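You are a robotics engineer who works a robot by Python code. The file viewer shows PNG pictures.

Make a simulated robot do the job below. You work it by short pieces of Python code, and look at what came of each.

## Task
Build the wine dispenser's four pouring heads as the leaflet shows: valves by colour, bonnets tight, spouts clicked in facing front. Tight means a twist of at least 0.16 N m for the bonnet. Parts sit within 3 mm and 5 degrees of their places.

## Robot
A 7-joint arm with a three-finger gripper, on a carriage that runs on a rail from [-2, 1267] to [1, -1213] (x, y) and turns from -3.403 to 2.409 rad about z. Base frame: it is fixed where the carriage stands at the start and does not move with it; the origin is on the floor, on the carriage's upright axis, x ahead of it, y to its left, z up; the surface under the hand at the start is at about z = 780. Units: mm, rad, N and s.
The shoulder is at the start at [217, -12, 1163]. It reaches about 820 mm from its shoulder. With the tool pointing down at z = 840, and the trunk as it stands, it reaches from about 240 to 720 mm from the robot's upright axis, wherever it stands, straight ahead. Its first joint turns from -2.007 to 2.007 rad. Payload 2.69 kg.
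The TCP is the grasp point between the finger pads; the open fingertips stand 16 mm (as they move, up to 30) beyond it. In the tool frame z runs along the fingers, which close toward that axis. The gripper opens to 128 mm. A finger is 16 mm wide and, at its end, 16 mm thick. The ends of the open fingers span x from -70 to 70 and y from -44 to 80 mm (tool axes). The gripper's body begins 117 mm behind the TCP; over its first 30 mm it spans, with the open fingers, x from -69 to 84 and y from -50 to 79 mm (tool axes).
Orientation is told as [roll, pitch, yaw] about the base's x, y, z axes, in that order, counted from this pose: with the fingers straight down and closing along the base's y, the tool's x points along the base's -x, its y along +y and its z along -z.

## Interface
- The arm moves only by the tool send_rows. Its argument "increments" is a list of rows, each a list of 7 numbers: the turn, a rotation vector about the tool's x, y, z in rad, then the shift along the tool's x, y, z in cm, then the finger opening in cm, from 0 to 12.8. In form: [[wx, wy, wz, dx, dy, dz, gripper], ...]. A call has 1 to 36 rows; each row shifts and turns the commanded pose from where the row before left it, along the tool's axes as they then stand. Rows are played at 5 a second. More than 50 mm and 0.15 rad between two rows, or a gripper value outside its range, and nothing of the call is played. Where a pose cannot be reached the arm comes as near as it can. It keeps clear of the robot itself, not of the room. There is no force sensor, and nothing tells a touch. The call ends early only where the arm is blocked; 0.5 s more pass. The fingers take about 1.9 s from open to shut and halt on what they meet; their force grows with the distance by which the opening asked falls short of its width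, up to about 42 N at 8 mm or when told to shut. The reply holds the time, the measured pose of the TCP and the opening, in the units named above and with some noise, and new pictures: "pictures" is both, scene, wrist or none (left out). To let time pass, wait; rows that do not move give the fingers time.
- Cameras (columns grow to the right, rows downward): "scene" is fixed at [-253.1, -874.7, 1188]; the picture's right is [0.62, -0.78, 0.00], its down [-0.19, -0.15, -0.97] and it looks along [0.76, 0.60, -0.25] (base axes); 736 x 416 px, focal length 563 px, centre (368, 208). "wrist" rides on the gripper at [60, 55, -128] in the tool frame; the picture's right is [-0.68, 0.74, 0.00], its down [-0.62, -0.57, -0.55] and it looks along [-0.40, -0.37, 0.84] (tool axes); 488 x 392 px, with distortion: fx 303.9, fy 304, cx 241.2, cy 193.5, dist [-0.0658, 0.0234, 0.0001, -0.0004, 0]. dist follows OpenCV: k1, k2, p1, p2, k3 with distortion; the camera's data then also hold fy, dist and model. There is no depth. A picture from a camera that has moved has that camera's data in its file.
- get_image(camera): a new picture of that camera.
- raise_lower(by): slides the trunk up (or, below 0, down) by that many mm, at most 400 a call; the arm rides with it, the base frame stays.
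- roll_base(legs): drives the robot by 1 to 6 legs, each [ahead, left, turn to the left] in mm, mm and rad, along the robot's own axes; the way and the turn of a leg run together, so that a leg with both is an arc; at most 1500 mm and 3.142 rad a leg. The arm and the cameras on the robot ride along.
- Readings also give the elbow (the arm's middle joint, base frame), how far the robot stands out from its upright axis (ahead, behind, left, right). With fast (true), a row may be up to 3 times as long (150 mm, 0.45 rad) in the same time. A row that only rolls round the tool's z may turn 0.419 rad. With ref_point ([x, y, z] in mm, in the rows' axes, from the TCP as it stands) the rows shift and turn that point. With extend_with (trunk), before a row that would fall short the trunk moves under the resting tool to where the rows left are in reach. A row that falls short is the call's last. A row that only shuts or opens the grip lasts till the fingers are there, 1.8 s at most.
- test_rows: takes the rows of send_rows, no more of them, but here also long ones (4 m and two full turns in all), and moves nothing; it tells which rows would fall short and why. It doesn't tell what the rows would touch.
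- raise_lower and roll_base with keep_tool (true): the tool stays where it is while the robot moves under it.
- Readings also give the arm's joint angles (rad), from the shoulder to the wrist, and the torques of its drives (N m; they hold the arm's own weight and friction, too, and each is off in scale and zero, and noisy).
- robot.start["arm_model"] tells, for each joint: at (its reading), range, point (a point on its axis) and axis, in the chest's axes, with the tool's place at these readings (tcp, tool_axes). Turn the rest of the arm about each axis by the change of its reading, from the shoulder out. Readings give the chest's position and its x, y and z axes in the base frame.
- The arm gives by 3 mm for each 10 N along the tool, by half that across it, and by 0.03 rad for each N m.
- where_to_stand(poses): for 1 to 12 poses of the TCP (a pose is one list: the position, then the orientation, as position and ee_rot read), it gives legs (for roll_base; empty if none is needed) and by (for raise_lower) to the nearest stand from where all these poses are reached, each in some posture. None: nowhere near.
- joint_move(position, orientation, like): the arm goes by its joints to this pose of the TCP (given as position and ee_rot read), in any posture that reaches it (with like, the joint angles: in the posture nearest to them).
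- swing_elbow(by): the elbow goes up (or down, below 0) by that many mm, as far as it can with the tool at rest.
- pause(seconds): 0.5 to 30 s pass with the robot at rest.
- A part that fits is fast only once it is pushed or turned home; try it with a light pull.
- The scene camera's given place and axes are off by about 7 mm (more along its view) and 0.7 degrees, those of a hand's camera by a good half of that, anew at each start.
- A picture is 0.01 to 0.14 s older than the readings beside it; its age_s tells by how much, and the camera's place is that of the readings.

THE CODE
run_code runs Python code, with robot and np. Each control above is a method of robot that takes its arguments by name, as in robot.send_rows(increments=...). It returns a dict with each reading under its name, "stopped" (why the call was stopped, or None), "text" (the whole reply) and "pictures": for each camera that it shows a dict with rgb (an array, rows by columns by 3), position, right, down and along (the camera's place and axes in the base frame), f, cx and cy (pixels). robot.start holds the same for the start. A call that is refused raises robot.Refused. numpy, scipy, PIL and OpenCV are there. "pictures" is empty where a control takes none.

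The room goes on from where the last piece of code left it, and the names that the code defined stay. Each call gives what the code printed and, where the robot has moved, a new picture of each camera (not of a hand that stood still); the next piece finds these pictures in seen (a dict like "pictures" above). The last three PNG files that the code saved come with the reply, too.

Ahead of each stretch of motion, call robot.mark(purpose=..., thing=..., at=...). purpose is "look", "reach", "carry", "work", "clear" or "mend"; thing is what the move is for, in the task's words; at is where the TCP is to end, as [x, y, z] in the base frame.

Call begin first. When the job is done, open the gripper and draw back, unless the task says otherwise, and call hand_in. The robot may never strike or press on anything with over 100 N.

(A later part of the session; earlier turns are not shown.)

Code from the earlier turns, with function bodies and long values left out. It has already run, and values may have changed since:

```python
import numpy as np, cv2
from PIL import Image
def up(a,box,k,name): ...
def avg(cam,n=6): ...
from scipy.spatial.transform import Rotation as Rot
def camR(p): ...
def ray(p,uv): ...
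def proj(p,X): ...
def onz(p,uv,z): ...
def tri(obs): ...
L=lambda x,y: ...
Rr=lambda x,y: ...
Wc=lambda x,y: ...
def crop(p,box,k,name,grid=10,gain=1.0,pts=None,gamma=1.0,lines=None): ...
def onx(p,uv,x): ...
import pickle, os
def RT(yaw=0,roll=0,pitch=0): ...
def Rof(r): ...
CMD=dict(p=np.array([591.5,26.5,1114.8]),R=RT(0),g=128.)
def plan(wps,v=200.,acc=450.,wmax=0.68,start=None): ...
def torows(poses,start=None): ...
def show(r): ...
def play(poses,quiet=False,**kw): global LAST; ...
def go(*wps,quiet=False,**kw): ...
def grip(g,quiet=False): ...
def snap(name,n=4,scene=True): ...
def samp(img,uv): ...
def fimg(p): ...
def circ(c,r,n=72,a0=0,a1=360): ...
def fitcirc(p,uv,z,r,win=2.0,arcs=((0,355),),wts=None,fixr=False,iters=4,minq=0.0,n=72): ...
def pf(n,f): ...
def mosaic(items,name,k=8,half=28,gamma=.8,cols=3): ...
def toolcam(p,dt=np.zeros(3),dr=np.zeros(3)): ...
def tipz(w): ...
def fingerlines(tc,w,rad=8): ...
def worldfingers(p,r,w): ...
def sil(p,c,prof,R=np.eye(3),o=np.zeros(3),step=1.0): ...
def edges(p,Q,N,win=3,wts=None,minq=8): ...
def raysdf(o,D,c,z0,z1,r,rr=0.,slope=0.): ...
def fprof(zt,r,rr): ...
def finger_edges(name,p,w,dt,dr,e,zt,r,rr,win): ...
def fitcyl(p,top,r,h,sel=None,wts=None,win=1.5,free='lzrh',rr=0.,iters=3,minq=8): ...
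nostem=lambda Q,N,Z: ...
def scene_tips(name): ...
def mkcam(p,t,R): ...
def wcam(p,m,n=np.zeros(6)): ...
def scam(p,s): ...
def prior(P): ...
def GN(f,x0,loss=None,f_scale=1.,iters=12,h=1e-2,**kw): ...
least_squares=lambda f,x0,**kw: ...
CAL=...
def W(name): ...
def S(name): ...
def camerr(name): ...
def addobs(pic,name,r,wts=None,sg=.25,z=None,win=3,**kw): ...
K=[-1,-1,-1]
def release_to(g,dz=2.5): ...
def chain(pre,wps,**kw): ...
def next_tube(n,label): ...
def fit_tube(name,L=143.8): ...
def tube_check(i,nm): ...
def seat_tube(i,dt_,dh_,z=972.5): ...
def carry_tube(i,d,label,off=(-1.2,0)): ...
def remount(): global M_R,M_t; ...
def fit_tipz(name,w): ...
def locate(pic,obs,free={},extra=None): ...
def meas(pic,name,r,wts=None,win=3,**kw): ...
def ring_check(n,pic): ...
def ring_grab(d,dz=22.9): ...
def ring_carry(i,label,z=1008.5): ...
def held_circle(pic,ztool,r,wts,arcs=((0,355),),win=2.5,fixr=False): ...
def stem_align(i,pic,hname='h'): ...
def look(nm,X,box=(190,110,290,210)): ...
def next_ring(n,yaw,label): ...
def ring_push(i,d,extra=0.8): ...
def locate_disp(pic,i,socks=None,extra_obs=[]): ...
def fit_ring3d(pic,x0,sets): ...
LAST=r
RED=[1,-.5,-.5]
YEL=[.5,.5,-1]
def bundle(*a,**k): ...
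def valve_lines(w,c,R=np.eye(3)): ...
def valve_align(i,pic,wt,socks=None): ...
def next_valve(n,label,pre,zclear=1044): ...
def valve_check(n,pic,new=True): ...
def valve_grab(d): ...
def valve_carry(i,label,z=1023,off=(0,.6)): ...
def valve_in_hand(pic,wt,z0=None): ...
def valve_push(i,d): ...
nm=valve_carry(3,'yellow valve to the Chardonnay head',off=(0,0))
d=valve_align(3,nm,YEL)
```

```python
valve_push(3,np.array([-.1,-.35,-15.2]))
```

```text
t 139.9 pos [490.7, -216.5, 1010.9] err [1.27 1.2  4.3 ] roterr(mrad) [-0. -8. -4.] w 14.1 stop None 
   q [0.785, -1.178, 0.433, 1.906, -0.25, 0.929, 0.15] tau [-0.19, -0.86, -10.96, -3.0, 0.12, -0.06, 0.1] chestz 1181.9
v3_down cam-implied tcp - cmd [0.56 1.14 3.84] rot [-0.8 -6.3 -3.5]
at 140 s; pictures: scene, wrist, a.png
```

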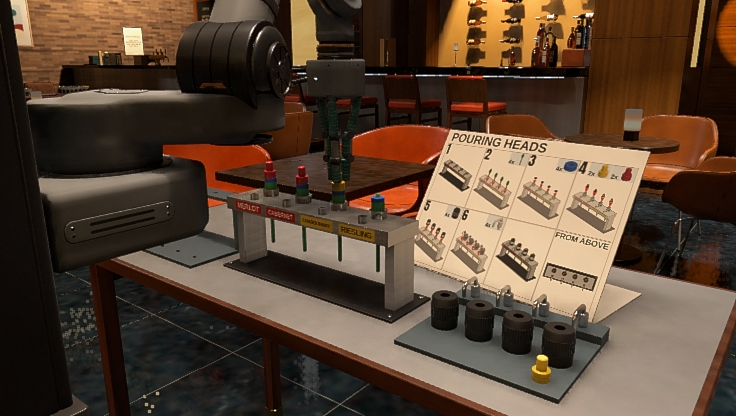

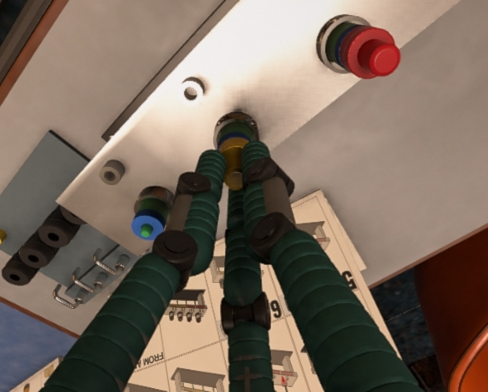

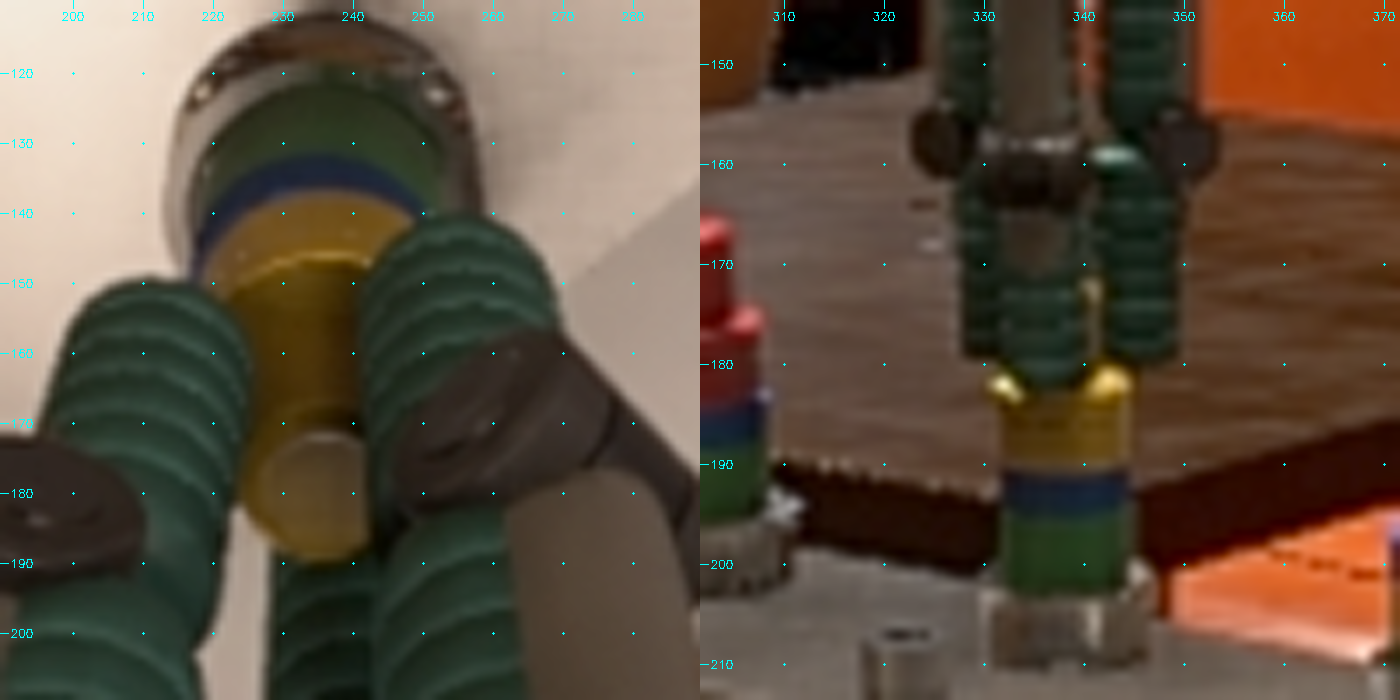

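```python
d=next_valve('v4','second yellow valve',release_to(32,3))
assert np.abs(d[:2]).max()<4 and -39<d[2]<-33
os.replace('a.png','c.png')
valve_grab(d)
nm=valve_carry(4,'yellow valve to the Riesling head',off=(0,0),z=1021.5)
d=valve_align(4,nm,YEL)
```

```text
t 144.5 pos [402.6, -642.4, 838.0] err [ 1.4 -0.3  0. ] roterr(mrad) [-3. -3.  1.] w 31.5 stop None 
   q [1.328, -0.635, 0.984, 1.695, -0.136, 0.534, -0.305] tau [0.29, -0.93, -19.65, -3.01, 0.16, -0.1, 0.08] chestz 1180.5
 locate v4_at res [] true-cmd [ 0.86  0.15 -0.05] rot [-2.4 -1.7  1. ]
 base c [ 401.53 -643.08  801.7 ] r 11.70 uv [234.76 161.67] med 0.06 108
 neck c [ 401.82 -643.83  818.  ] r 6.17 uv [234.41 176.33] med 0.05 62
 locate v4_at res [-0.  -0.2] true-cmd [ 0.78  0.35 -0.15] rot [-2.4 -1.7  1. ]
valve base top - tcp [ -0.57  -1.01 -36.07] valve [ 401.41 -642.76  801.78]
t 146.6 pos [400.3, -642.9, 832.6] err [-0.33  0.21  0.67] roterr(mrad) [-1. -3.  2.] w 14.2 stop None 
   q [1.326, -0.634, 0.998, 1.688, -0.134, 0.524, -0.304] tau [-0.1, -0.39, -19.2, -3.15, 0.02, 0.0, 0.07] chestz 1180.5
t 150.4 pos [490.2, -304.9, 1022.8] err [-0.    1.59  1.3 ] roterr(mrad) [ 3.  1. -6.] w 14.2 stop None 
   q [0.902, -1.068, 0.393, 1.911, -0.257, 0.979, -0.094] tau [0.17, -0.22, -14.32, -4.6, 0.07, -0.03, 0.04] chestz 1181.0
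v4_hover cam-implied tcp - cmd [0.91 1.78 0.34] rot [ 2.7  0.6 -3.4]
 base4 c [ 490.39 -306.97  929.54] r 15.90 uv [234.15 128.45] med 0.04 26
 sock4 c [ 447.39 -306.97  941.42] r 4.13 uv [190.38  90.25] med 0.06 71
 locate v4_hover res [-0.   0.   0.1  0.8] true-cmd [0.91 1.38 0.96] rot [ 2.7  0.7 -4.5]
 seal bottom c [ 490.51 -306.81  964.16] r 11.85 uv [234.02 146.54] med 0.07 68
 valve bottom z in tool 44.7 [-0.13  0.13] top in tool [-0.12 -0.71 13.96]
 stem c [ 489.01 -303.13  971.  ] r 3.95 uv [236.43 145.8 ] med 0.18 19
 scene head [ 489.94 -307.05  957.2 ]
valve bottom [ 491.09 -304.99  977.8 ] seal - valve [ -0.57  -1.82 -13.64] known [ -0.88  -1.5  -13.64]
at 150 s; pictures: scene, wrist, c.png, b.png, a.png
```

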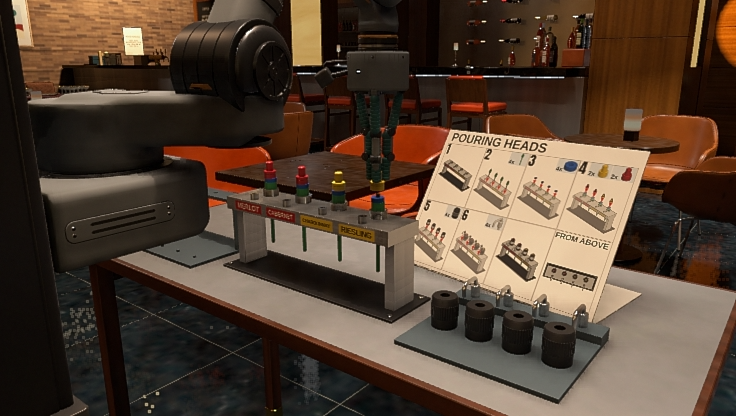

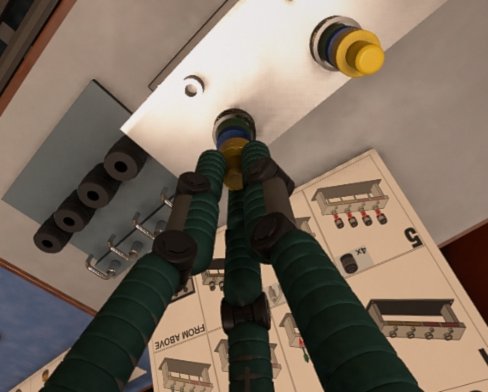

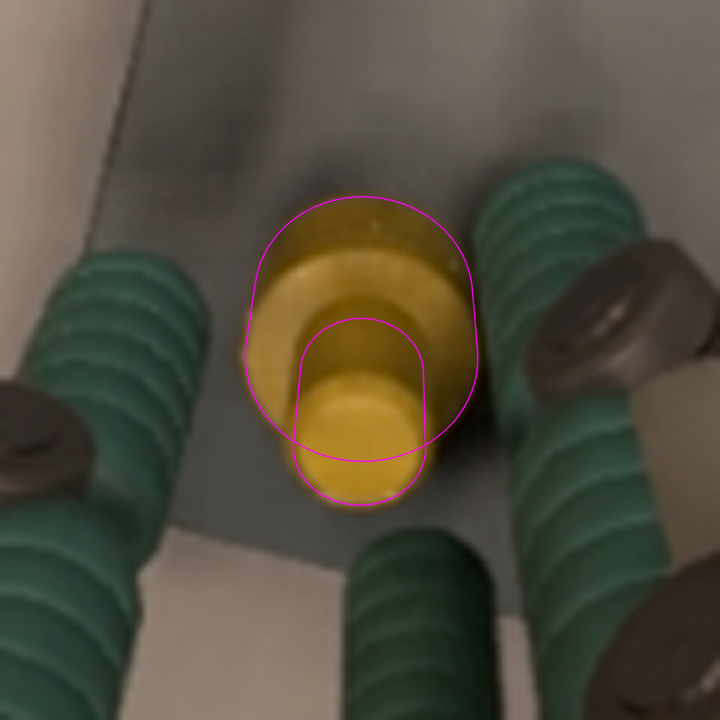

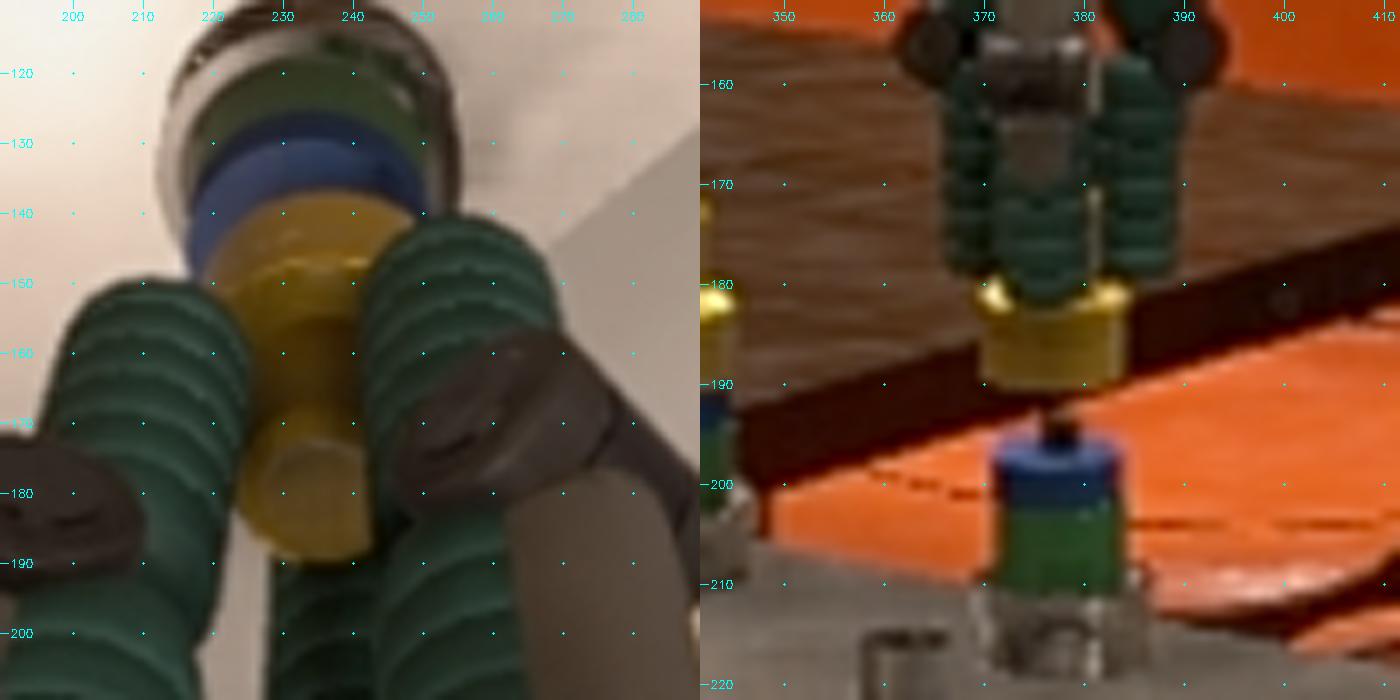

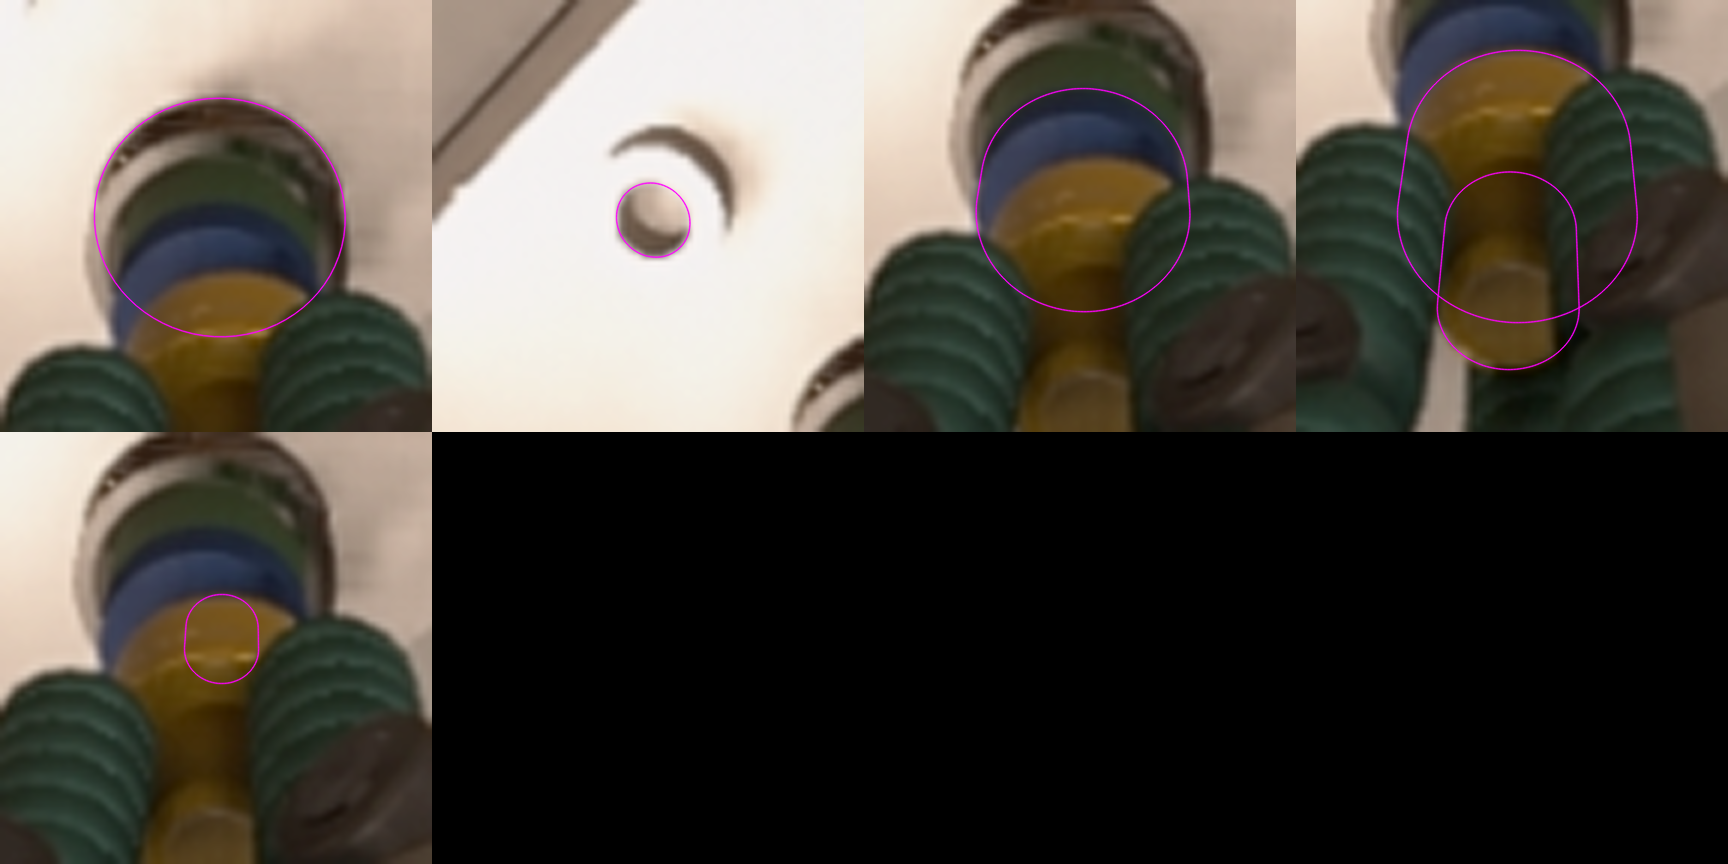

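```python
p=CMD['p']+[-.95,-1.8,0]
go(dict(p=p+[0,0,-2],v=14,r=1),dict(p=p+[0,0,-14],v=20))
look('v4_down',CAL['pts']['g4'])
w=W('v4_down');crop(w,(140,150,440,392),5,'b.png',grid=0,gamma=.9)
ims=[crop(W(n),(340,170,488,392),4.5,None,grid=20,gamma=.7) for n in('v2_at','v3_at')]
Image.fromarray(np.hstack(ims)).save('c.png')
```

```text
t 151.6 pos [489.7, -306.4, 1010.8] err [0.45 1.89 3.3 ] roterr(mrad) [ 3. -0. -6.] w 14.2 stop None 
   q [0.913, -1.075, 0.419, 1.932, -0.241, 0.922, -0.082] tau [0.23, -0.28, -12.54, -3.89, 0.18, -0.16, 0.05] chestz 1181.1
v4_down cam-implied tcp - cmd [1.08 0.27 2.89] rot [ 0.9  1.4 -3.2]
at 152 s; pictures: scene, wrist, a.png, b.png, c.png
```

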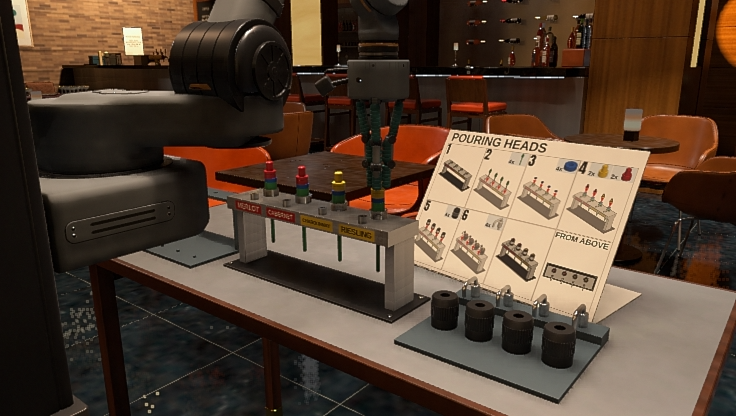

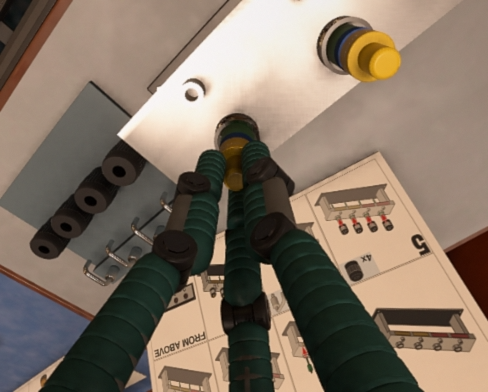

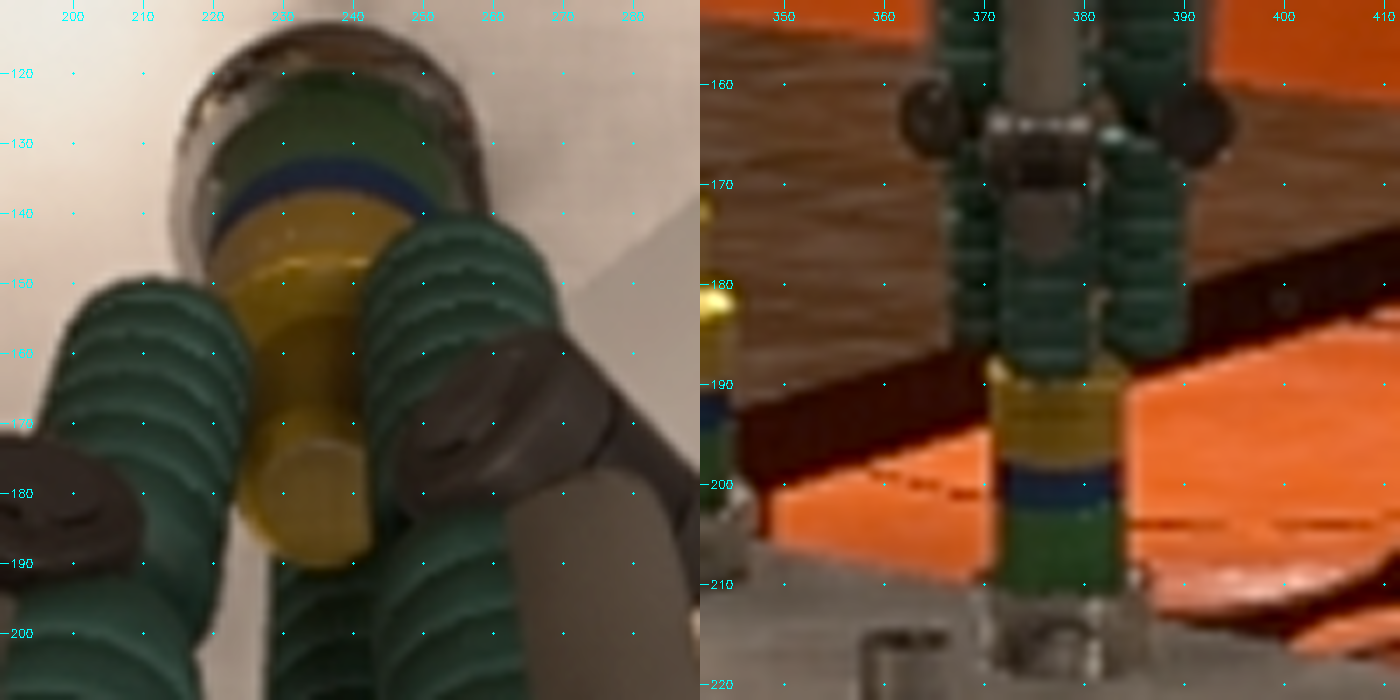

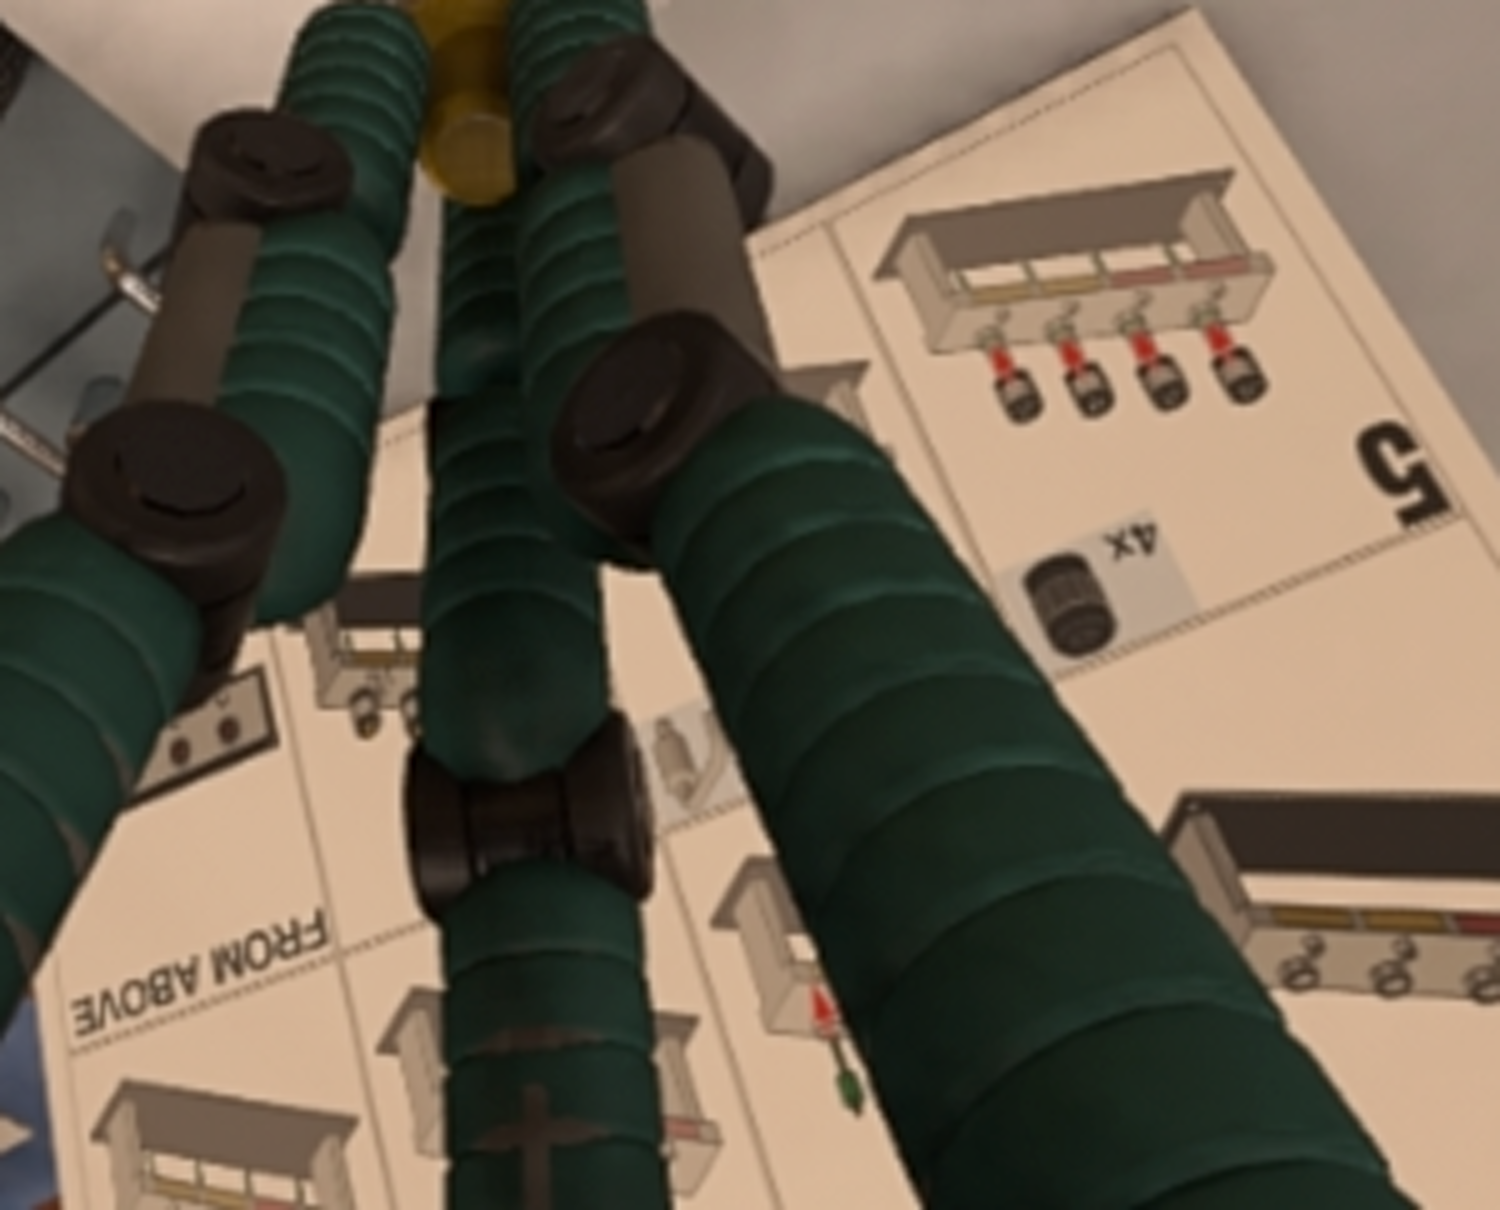

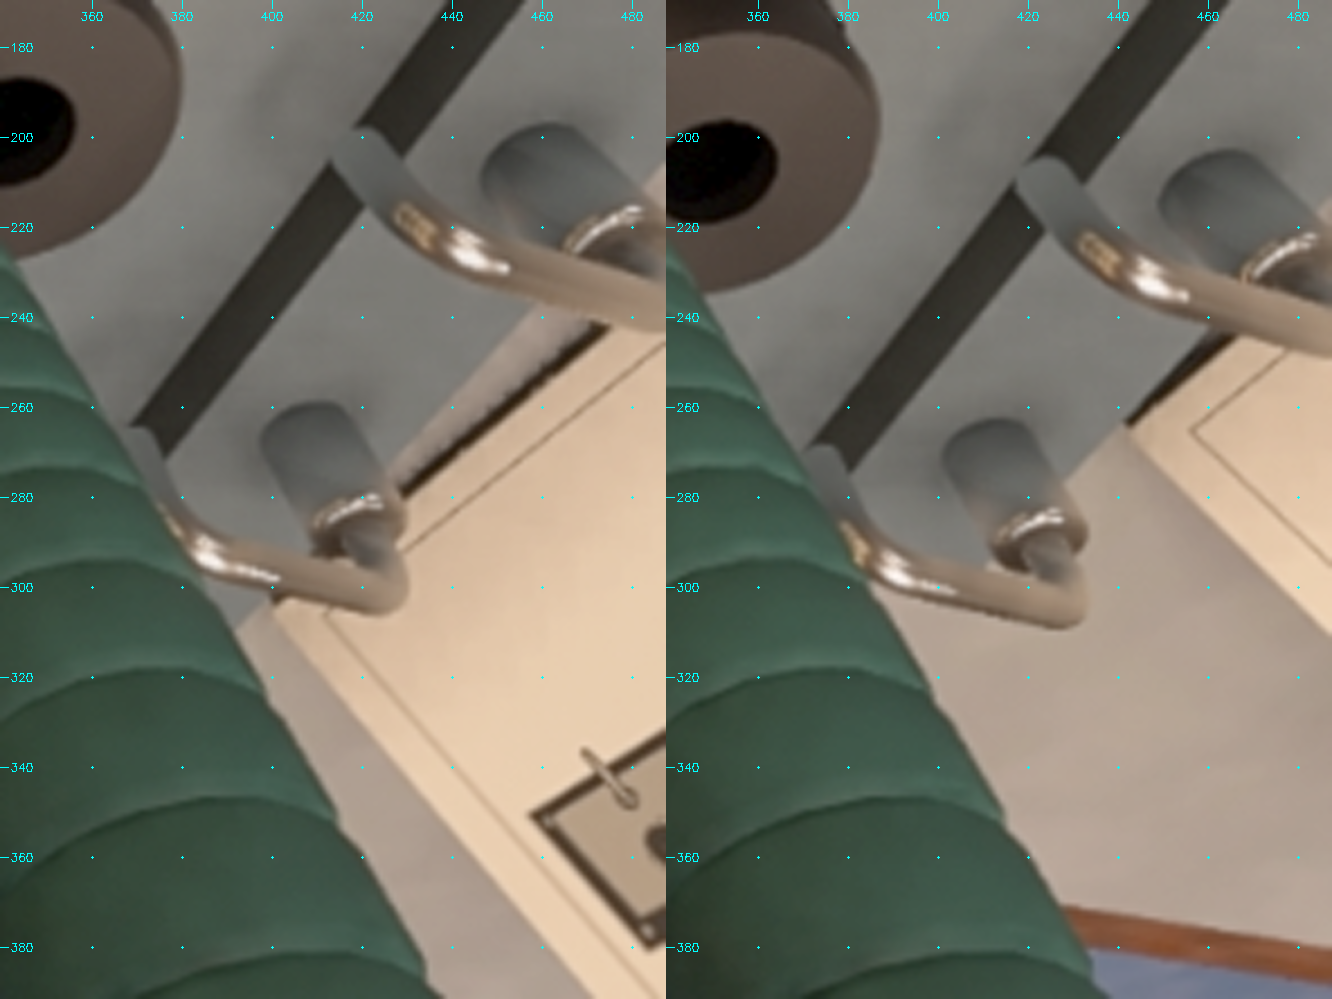

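```python
CMD['p']=CMD['p']+[.5,.5,.5];CMD['R']=Rot.from_rotvec([0,0,-.002]).as_matrix()@CMD['R']
def yaw_now(): return CMD.get('yaw',0.)
def bonnet_check(n,pic):
    snap(pic);locate(pic,[])
    f=meas(pic,n,7.3,K,win=7)
    P=locate(pic,[(n,f['uv'],.2)],{n:np.array([.6,.6,.5])})
    w=W(pic);d=P[n]-w['tcp'];print('bonnet top - tcp',d,P[n]);mosaic([(w,f['uv'],[f['line']])],'a.png',half=70,k=5,cols=1);return d
X=CAL['pts']['b1'];p=CMD['p'].copy()
pre=release_to(52,3)
wps=[dict(p=[p[0],p[1],1046],v=150,r=12),dict(p=[X[0],X[1],1030],R=RT(1.05),v=200,r=50),dict(p=[X[0],X[1],905],R=RT(np.pi/2),v=200,r=10),dict(p=[X[0],X[1],840],v=110)]
t=robot.test_rows(increments=torows(chain(pre,wps)))['text'];print(t,len(chain(pre,wps)));assert 'every row' in t
robot.mark(purpose='clear',thing='seated valve',at=[p[0],p[1],1046])
play(pre,quiet=True)
robot.mark(purpose='reach',thing='first bonnet',at=[X[0],X[1],840])
go(*wps)
d=bonnet_check('b1','b1_at')
```

```text
every row is in reach 20
t 156.4 pos [461.8, -464.0, 839.8] err [ 3.1  -1.68 -0.2 ] roterr(mrad) [ 3.  3. -3.] w 52.1 stop None 
   q [1.258, -1.044, 0.918, 1.874, -0.094, 0.407, -1.897] tau [0.28, -0.86, -18.3, -2.39, 0.06, -0.05, 0.11] chestz 1179.9
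 locate b1_at res [] true-cmd [ 2.9  -0.7  -0.38] rot [ 4.1  3.1 -1.8]
 b1 c [ 459.79 -462.17  838.16] r 7.68 uv [239.1  190.71] med 0.03 71
 locate b1_at res [ 0.1 -0.1] true-cmd [ 2.6 -0.7 -0.5] rot [ 4.1  3.1 -1.8]
bonnet top - tcp [-1.96  0.7  -1.17] [ 459.34 -462.32  838.33]
at 156 s; pictures: scene, wrist, a.png
```

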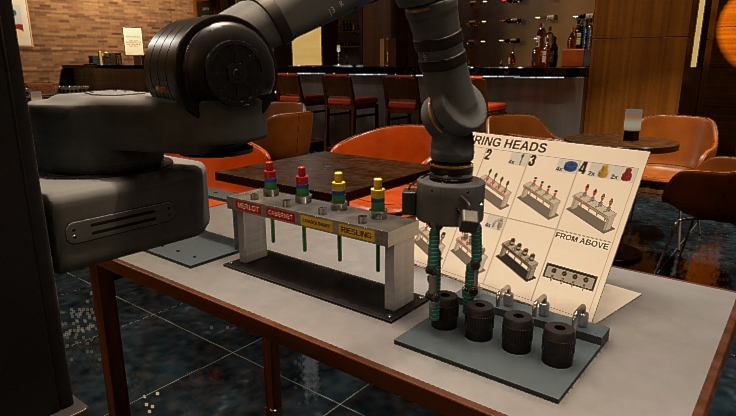

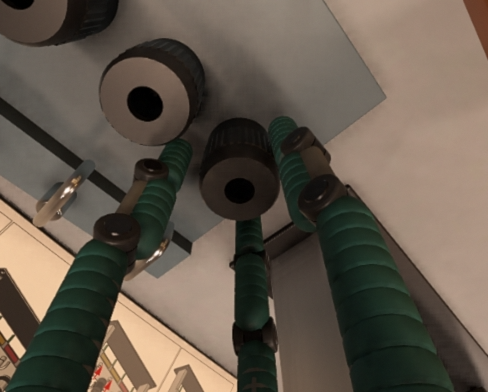

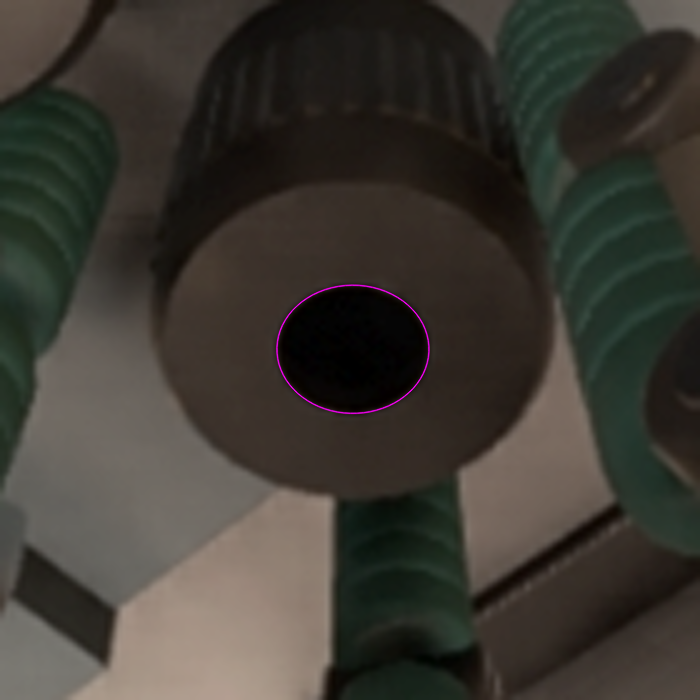

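```python
def bonnet_grab(d,g=36.):
    p=CMD['p']+[d[0],d[1],0];R=CMD['R']
    r=play([(p,R,CMD['g']),(p,R,g),(p,R,g)]);assert 37<r['gripper_width']<46;return r
def bonnet_carry(i,label,yaw,off=(0,0),z=1007):
    H=CAL['pts']['seat%d'%i]+[off[0],off[1],0];p=CMD['p'].copy();R=CMD['R']
    robot.mark(purpose='carry',thing=label,at=[H[0],H[1],993])
    wps=[dict(p=[p[0],p[1],p[2]+62],v=130,r=5),dict(p=[p[0],p[1],1072],v=220,r=45,R=Rot.from_matrix(RT(yaw)@R.T).__pow__(.3).as_matrix()@R),dict(p=[H[0],H[1],1078],R=RT(yaw),v=230,r=14),dict(p=[H[0],H[1],z],v=75)]
    t=robot.test_rows(increments=torows(plan(wps)))['text'];assert 'every row' in t,t
    go(*wps);CMD['yaw']=yaw
    nm='b%d_hover'%i;look(nm,H,box=(170,80,310,220));os.replace('a.png','b.png');return nm
bonnet_grab(d)
nm=bonnet_carry(1,'first bonnet to the Merlot head',3.1)
print(LAST['text'])
```

```text
t 157.6 pos [459.9, -461.8, 840.1] err [ 3.15 -0.18  0.1 ] roterr(mrad) [ 3.  2. -3.] w 42.5 stop None 
   q [1.264, -1.051, 0.915, 1.885, -0.094, 0.4, -1.89] tau [-0.21, -0.33, -17.63, -2.69, 0.03, 0.08, 0.04] chestz 1179.9
t 162.4 pos [490.6, -38.3, 1006.2] err [ 0.42 -0.67 -0.8 ] roterr(mrad) [-3. -2.  3.] w 42.5 stop None 
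   q [0.52, -1.279, 0.62, 1.581, -0.3, 1.103, -2.644] tau [0.2, -0.72, -18.16, -4.55, 0.05, -0.07, 0.08] chestz 1181.1
b1_hover cam-implied tcp - cmd [ 0.61 -0.08 -1.86] rot [-1.8 -1.5  6.2]
t: 162.4
position: [490.6, -38.3, 1006.2]
ee_rot: [0.003, 0.002, 3.103]
gripper_width: 42.5
joint angles: [0.52, -1.279, 0.62, 1.581, -0.3, 1.103, -2.644]
joint torques: [0.2, -0.72, -18.16, -4.55, 0.05, -0.07, 0.08]
elbow: [337.8, -182.9, 1394.1]
joints allow a turn about the tool's z of: [5.76, -0.349]
trunk travel left (down, up): [-797.0, 193.0]
robot x, y, heading: [0.7, -237.6, 0.003]
stands out: [571.0, 218.0, 1714.0, 1187.0]
chest position: [-0.3, -236.3, 1181.1]
chest axes: [[1.0, -0.0016, -0.0002], [0.0016, 1.0, 0.0], [0.0002, 0.0, 1.0]]
at 162 s; pictures: scene, wrist, b.png
```

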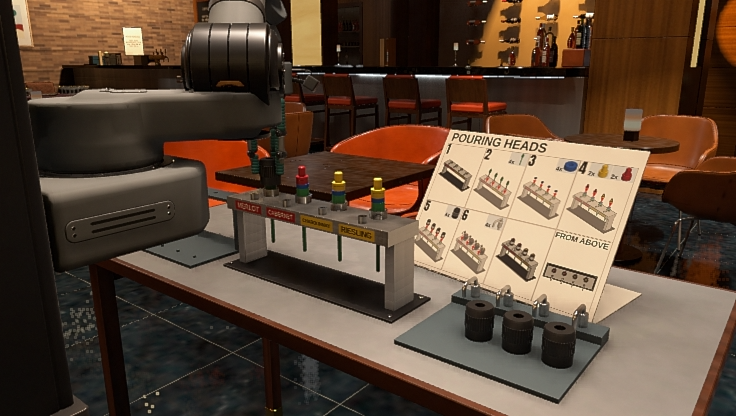

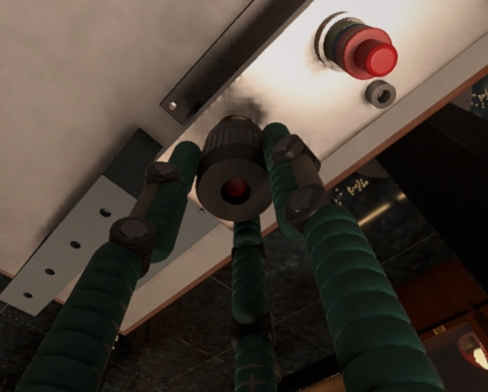

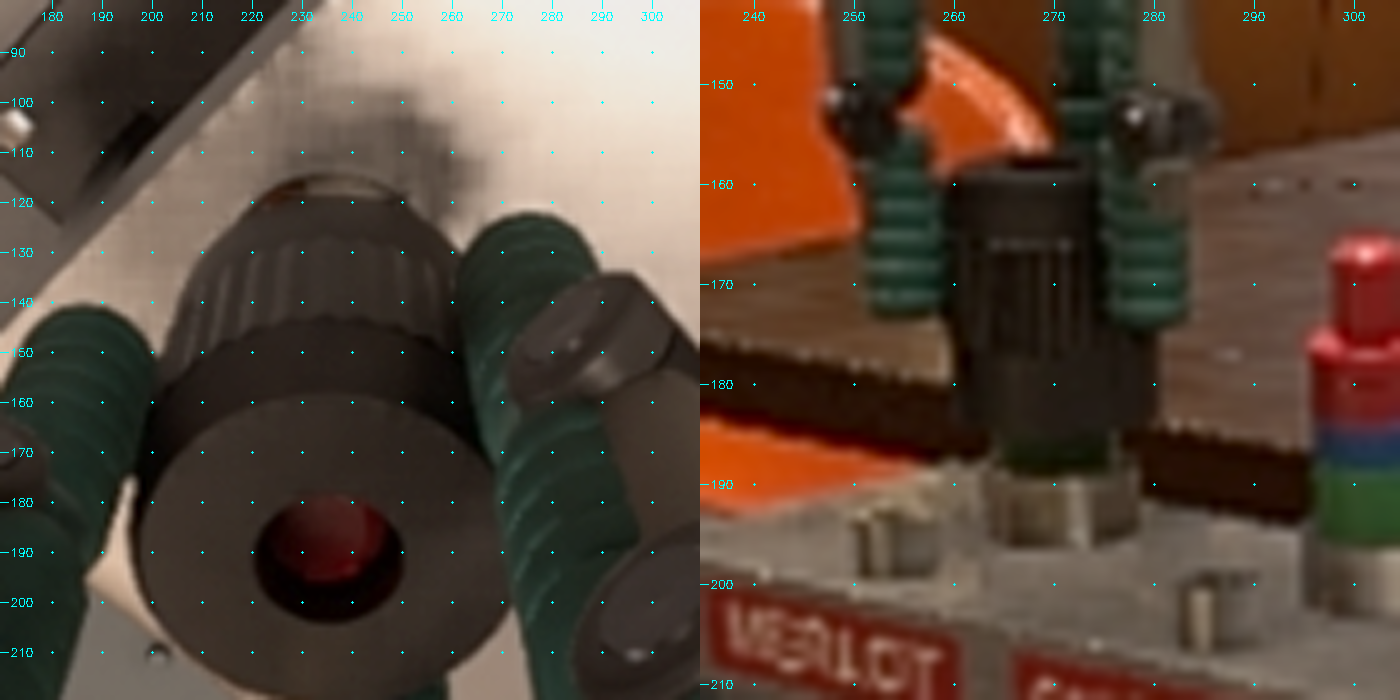

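```python
def camaz(w,X): d=w['position']-X;return np.degrees(np.arctan2(d[1],d[0]))
def bonnet_align(i,pic,bases=None,socks=None,half=30):
    locate(pic,[]);obs=[];it=[];w=W(pic)
    for j in bases if bases is not None else [i]+([i+1] if i<4 else []):
        n='base%d'%j;CAL['pts'][n]=CAL['pts']['hole%d'%j].copy();a=camaz(w,CAL['pts'][n]);h=half if j==i else 70
        f=meas(pic,n,15.9,[-1,-1,-1],win=2.5,arcs=((a-h,a+h),),fixr=True,n=144) if False else fitcirc(w,proj(w,CAL['pts'][n]),CAL['pts'][n][2],15.9,wts=[-1,-1,-1],win=2.5,arcs=((a-h,a+h),),fixr=True,n=180)
        pf(' '+n,f);it.append((w,f['uv'],[f['line']]));obs.append((n,f['uv'],.35))
    for j in socks if socks is not None else ([i+1] if i<4 else []):
        f=meas(pic,'sock%d'%j,4.15,K,win=2.5);it.append(f['item'])
        if f['rms']<.12 and abs(f['r']-4.15)<.35: obs.append(('sock%d'%j,f['uv'],.3))
    locate(pic,obs);w=W(pic)
    g=held_circle(pic,1.2,19.2,None,arcs=((camaz(w,w['tcp'])+150,camaz(w,w['tcp'])+290),),win=2) if False else None
    c=w['tcp']+w['Rt']@[0,0,1.2];g=fitcirc(w,proj(w,c),c[2],7.6,wts=[0,-1,-1],win=3);q=w['Rt'].T@(g['c']-w['tcp']);print(' hole in tool',q,g['r']);it.append((w,g['uv'],[g['line']]))
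    a=camaz(w,c);cb=w['tcp']+w['Rt']@[0,0,52.2]
    mosaic(it,'a.png',k=6,half=36,cols=4)
    print('bonnet bottom',cb,'seat - bonnet',CAL['pts']['seat%d'%i]-cb);return CAL['pts']['seat%d'%i]-cb
d=bonnet_align(1,nm)
s=S(nm);w=W(nm);cb=w['tcp']+w['Rt']@[0,0,52.2]
crop(s,(245,150,295,200),18,'b.png',gamma=.55,lines=[proj(s,circ(cb,20)),proj(s,circ(cb+[0,0,51],19)),proj(s,circ(CAL['pts']['seat1'],16))]);
```

```text
locate b1_hover res [] true-cmd [ 0.51 -0.38 -1.33] rot [-2.4 -1.7  4.8]
 base1 c [490.98 -37.48 929.54] r 15.90 uv [236.08 135.61] med 0.04 30
 base2 c [ 491.18 -127.08  929.54] r 15.90 uv [339.49  40.43] med 0.05 70
 sock2 c [ 448.36 -127.2   941.39] r 4.19 uv [383.35  96.1 ] med 0.03 65
 locate b1_hover res [-0.2  0.3  0.5  0.1  0.4  0.1] true-cmd [-0.1  -0.74 -0.85] rot [-2.6 -1.5  4.5]
 hole in tool [0.08 0.05 1.2 ] 7.65603761194907
bonnet bottom [490.16 -38.5  953.95] seat - bonnet [  0.03   0.87 -10.67]
at 162 s; pictures: a.png, b.png
```

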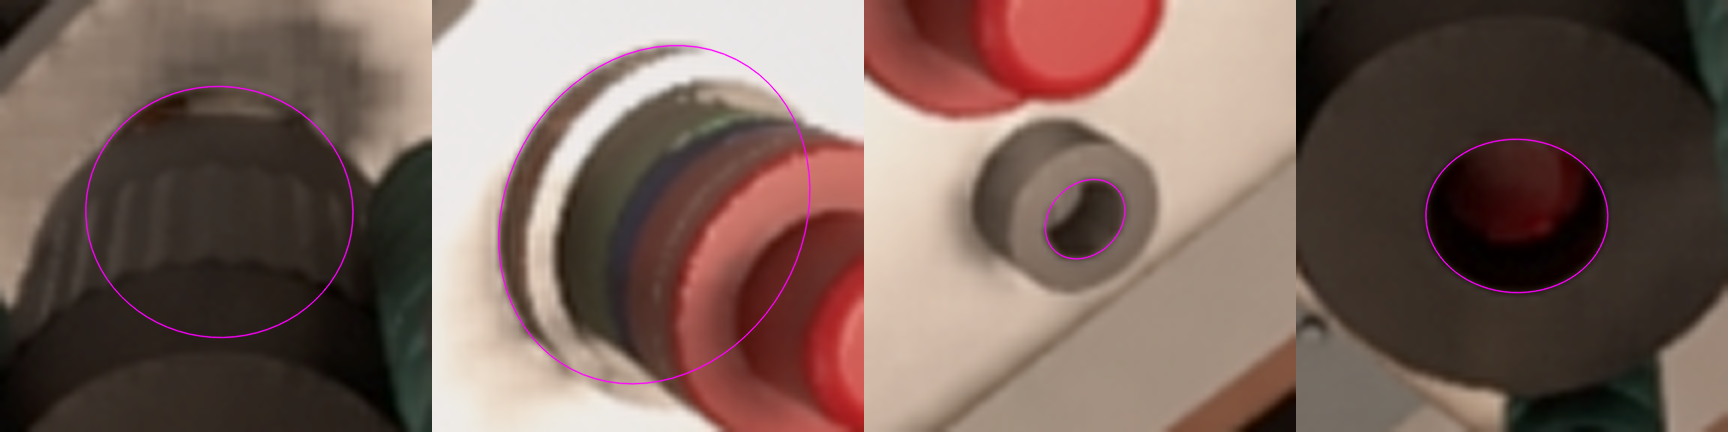

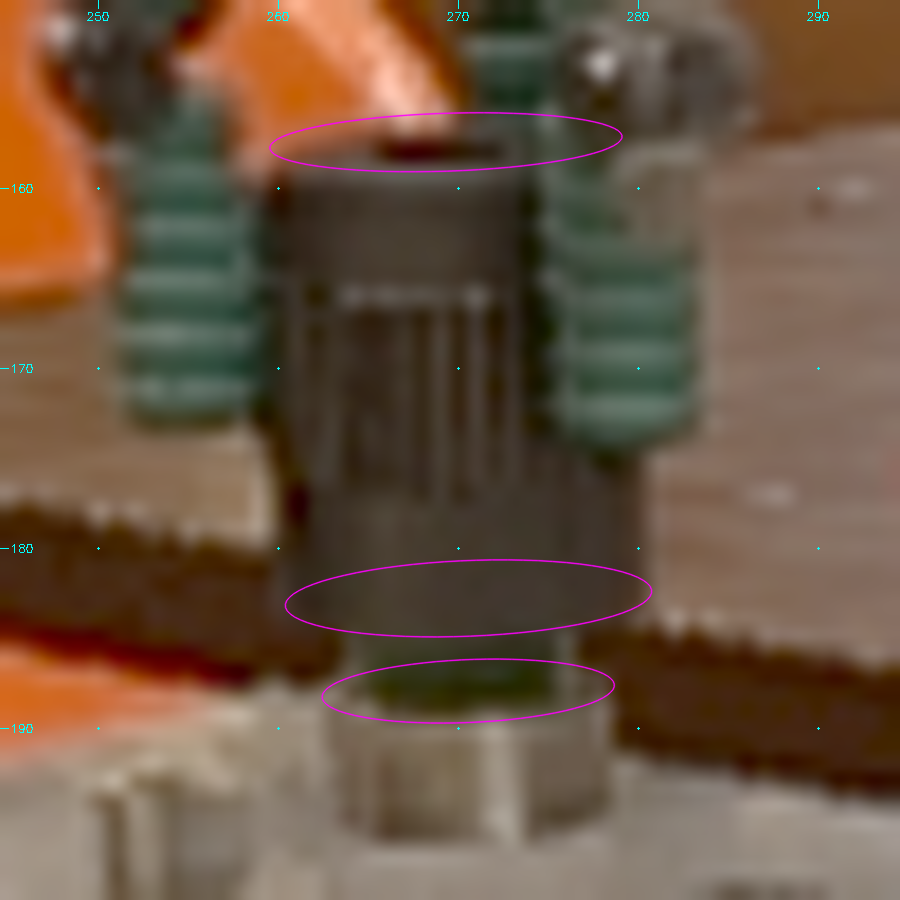

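```python
p=CMD['p']+[0,.85,0]
go(dict(p=p+[0,0,-2.5],v=15,r=1),dict(p=p+[0,0,-16],v=22))
def blook(nm,i): look(nm,CAL['pts']['seat%d'%i]+[0,0,15],box=(170,90,310,230))
blook('b1_on',1)
```

```text
t 163.6 pos [489.5, -37.2, 991.9] err [-0.68 -0.42  0.9 ] roterr(mrad) [-3. -2.  3.] w 42.5 stop None 
   q [0.527, -1.286, 0.649, 1.59, -0.286, 1.056, -2.628] tau [-0.72, 0.06, -15.0, -4.44, -0.04, -0.42, 0.02] chestz 1181.9
b1_on cam-implied tcp - cmd [-0.48 -0.83  1.52] rot [-1.1 -0.8  4.3]
at 164 s; pictures: scene, wrist, a.png
```

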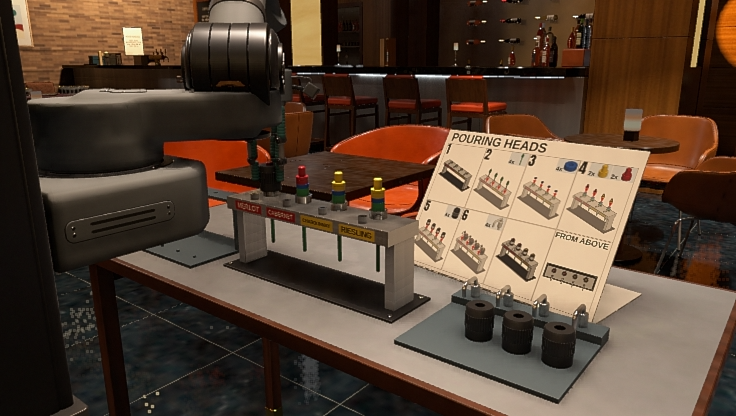

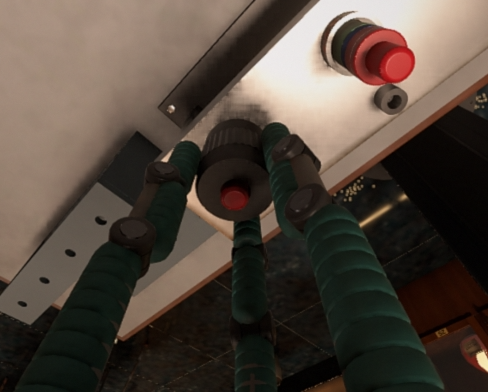

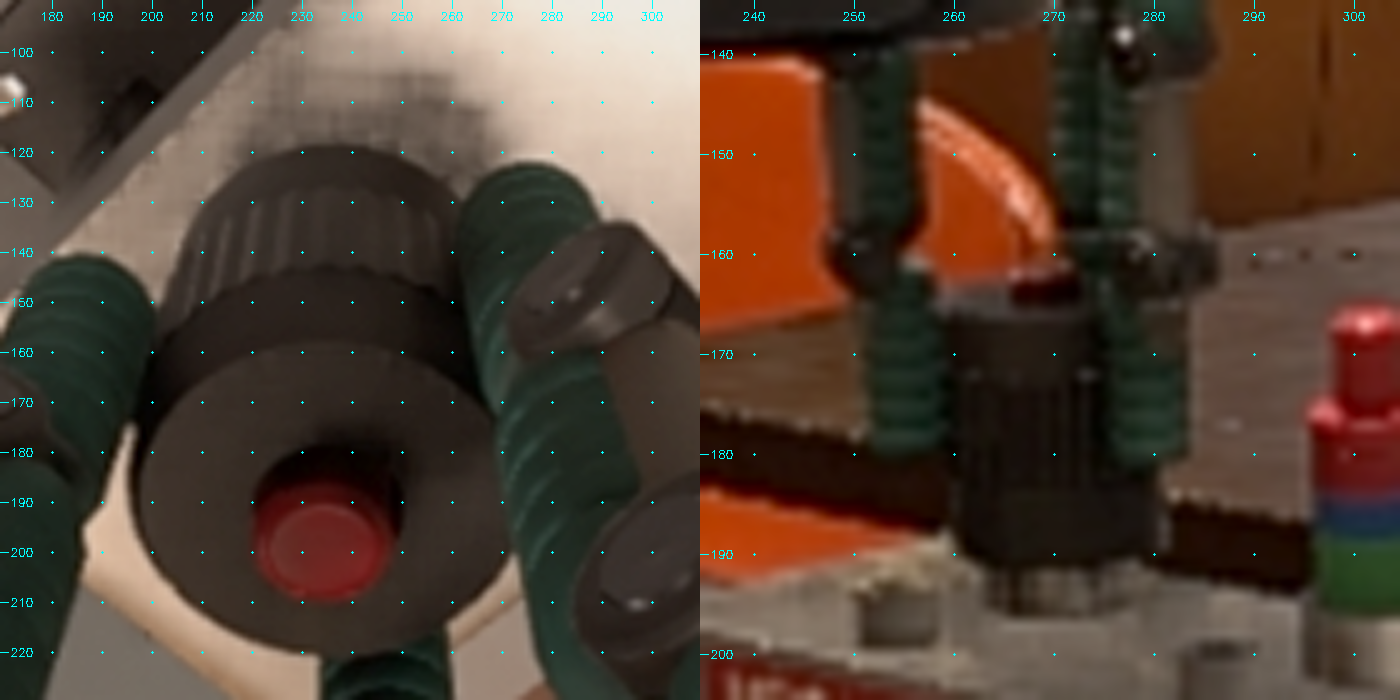

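```python
def turn_poses(ang,dz=0,g=None,step=.4,start=None,dxy=(0,0)):
    st=start or CMD;g=st['g'] if g is None else g
    n=int(np.ceil(abs(ang)/step+1));wts=np.ones(n);wts[0]=wts[-1]=.5 if n>1 else 1
    u=np.cumsum(wts)/wts.sum()
    return [(st['p']+np.array([dxy[0],dxy[1],dz])*t,st['R']@Rot.from_rotvec([0,0,ang*t]).as_matrix(),g) for t in u]
def turn(ang,dz=0,g=None,pre=[],post=[],**k):
    st=dict(p=pre[-1][0],R=pre[-1][1],g=pre[-1][2]) if pre else CMD
    ps=pre+turn_poses(ang,dz,g,start=st,**k)
    for gg in post: ps.append((ps[-1][0],ps[-1][1],gg))
    r=play(ps,fast=True) if (dz or 'dxy' in k) else play(ps)
    CMD['yaw']-=ang;return r
robot.mark(purpose='work',thing='screw the first bonnet tight',at=[490.2,-37.6,985])
turn(2.4,-1.5)
blook('b1_t1',1)
```

```text
t 165.4 pos [489.6, -37.4, 992.3] err [-0.58 -0.62  2.8 ] roterr(mrad) [-2.  1.  4.] w 42.5 stop None 
   q [0.611, -1.377, 0.693, 1.504, -0.3, 1.11, -0.239] tau [-0.65, -0.6, -15.21, -4.23, 0.24, -0.45, 0.11] chestz 1181.6
b1_t1 cam-implied tcp - cmd [ 0.64 -0.93  2.9 ] rot [-1.7  1.6  3.5]
at 165 s; pictures: scene, wrist, a.png
```

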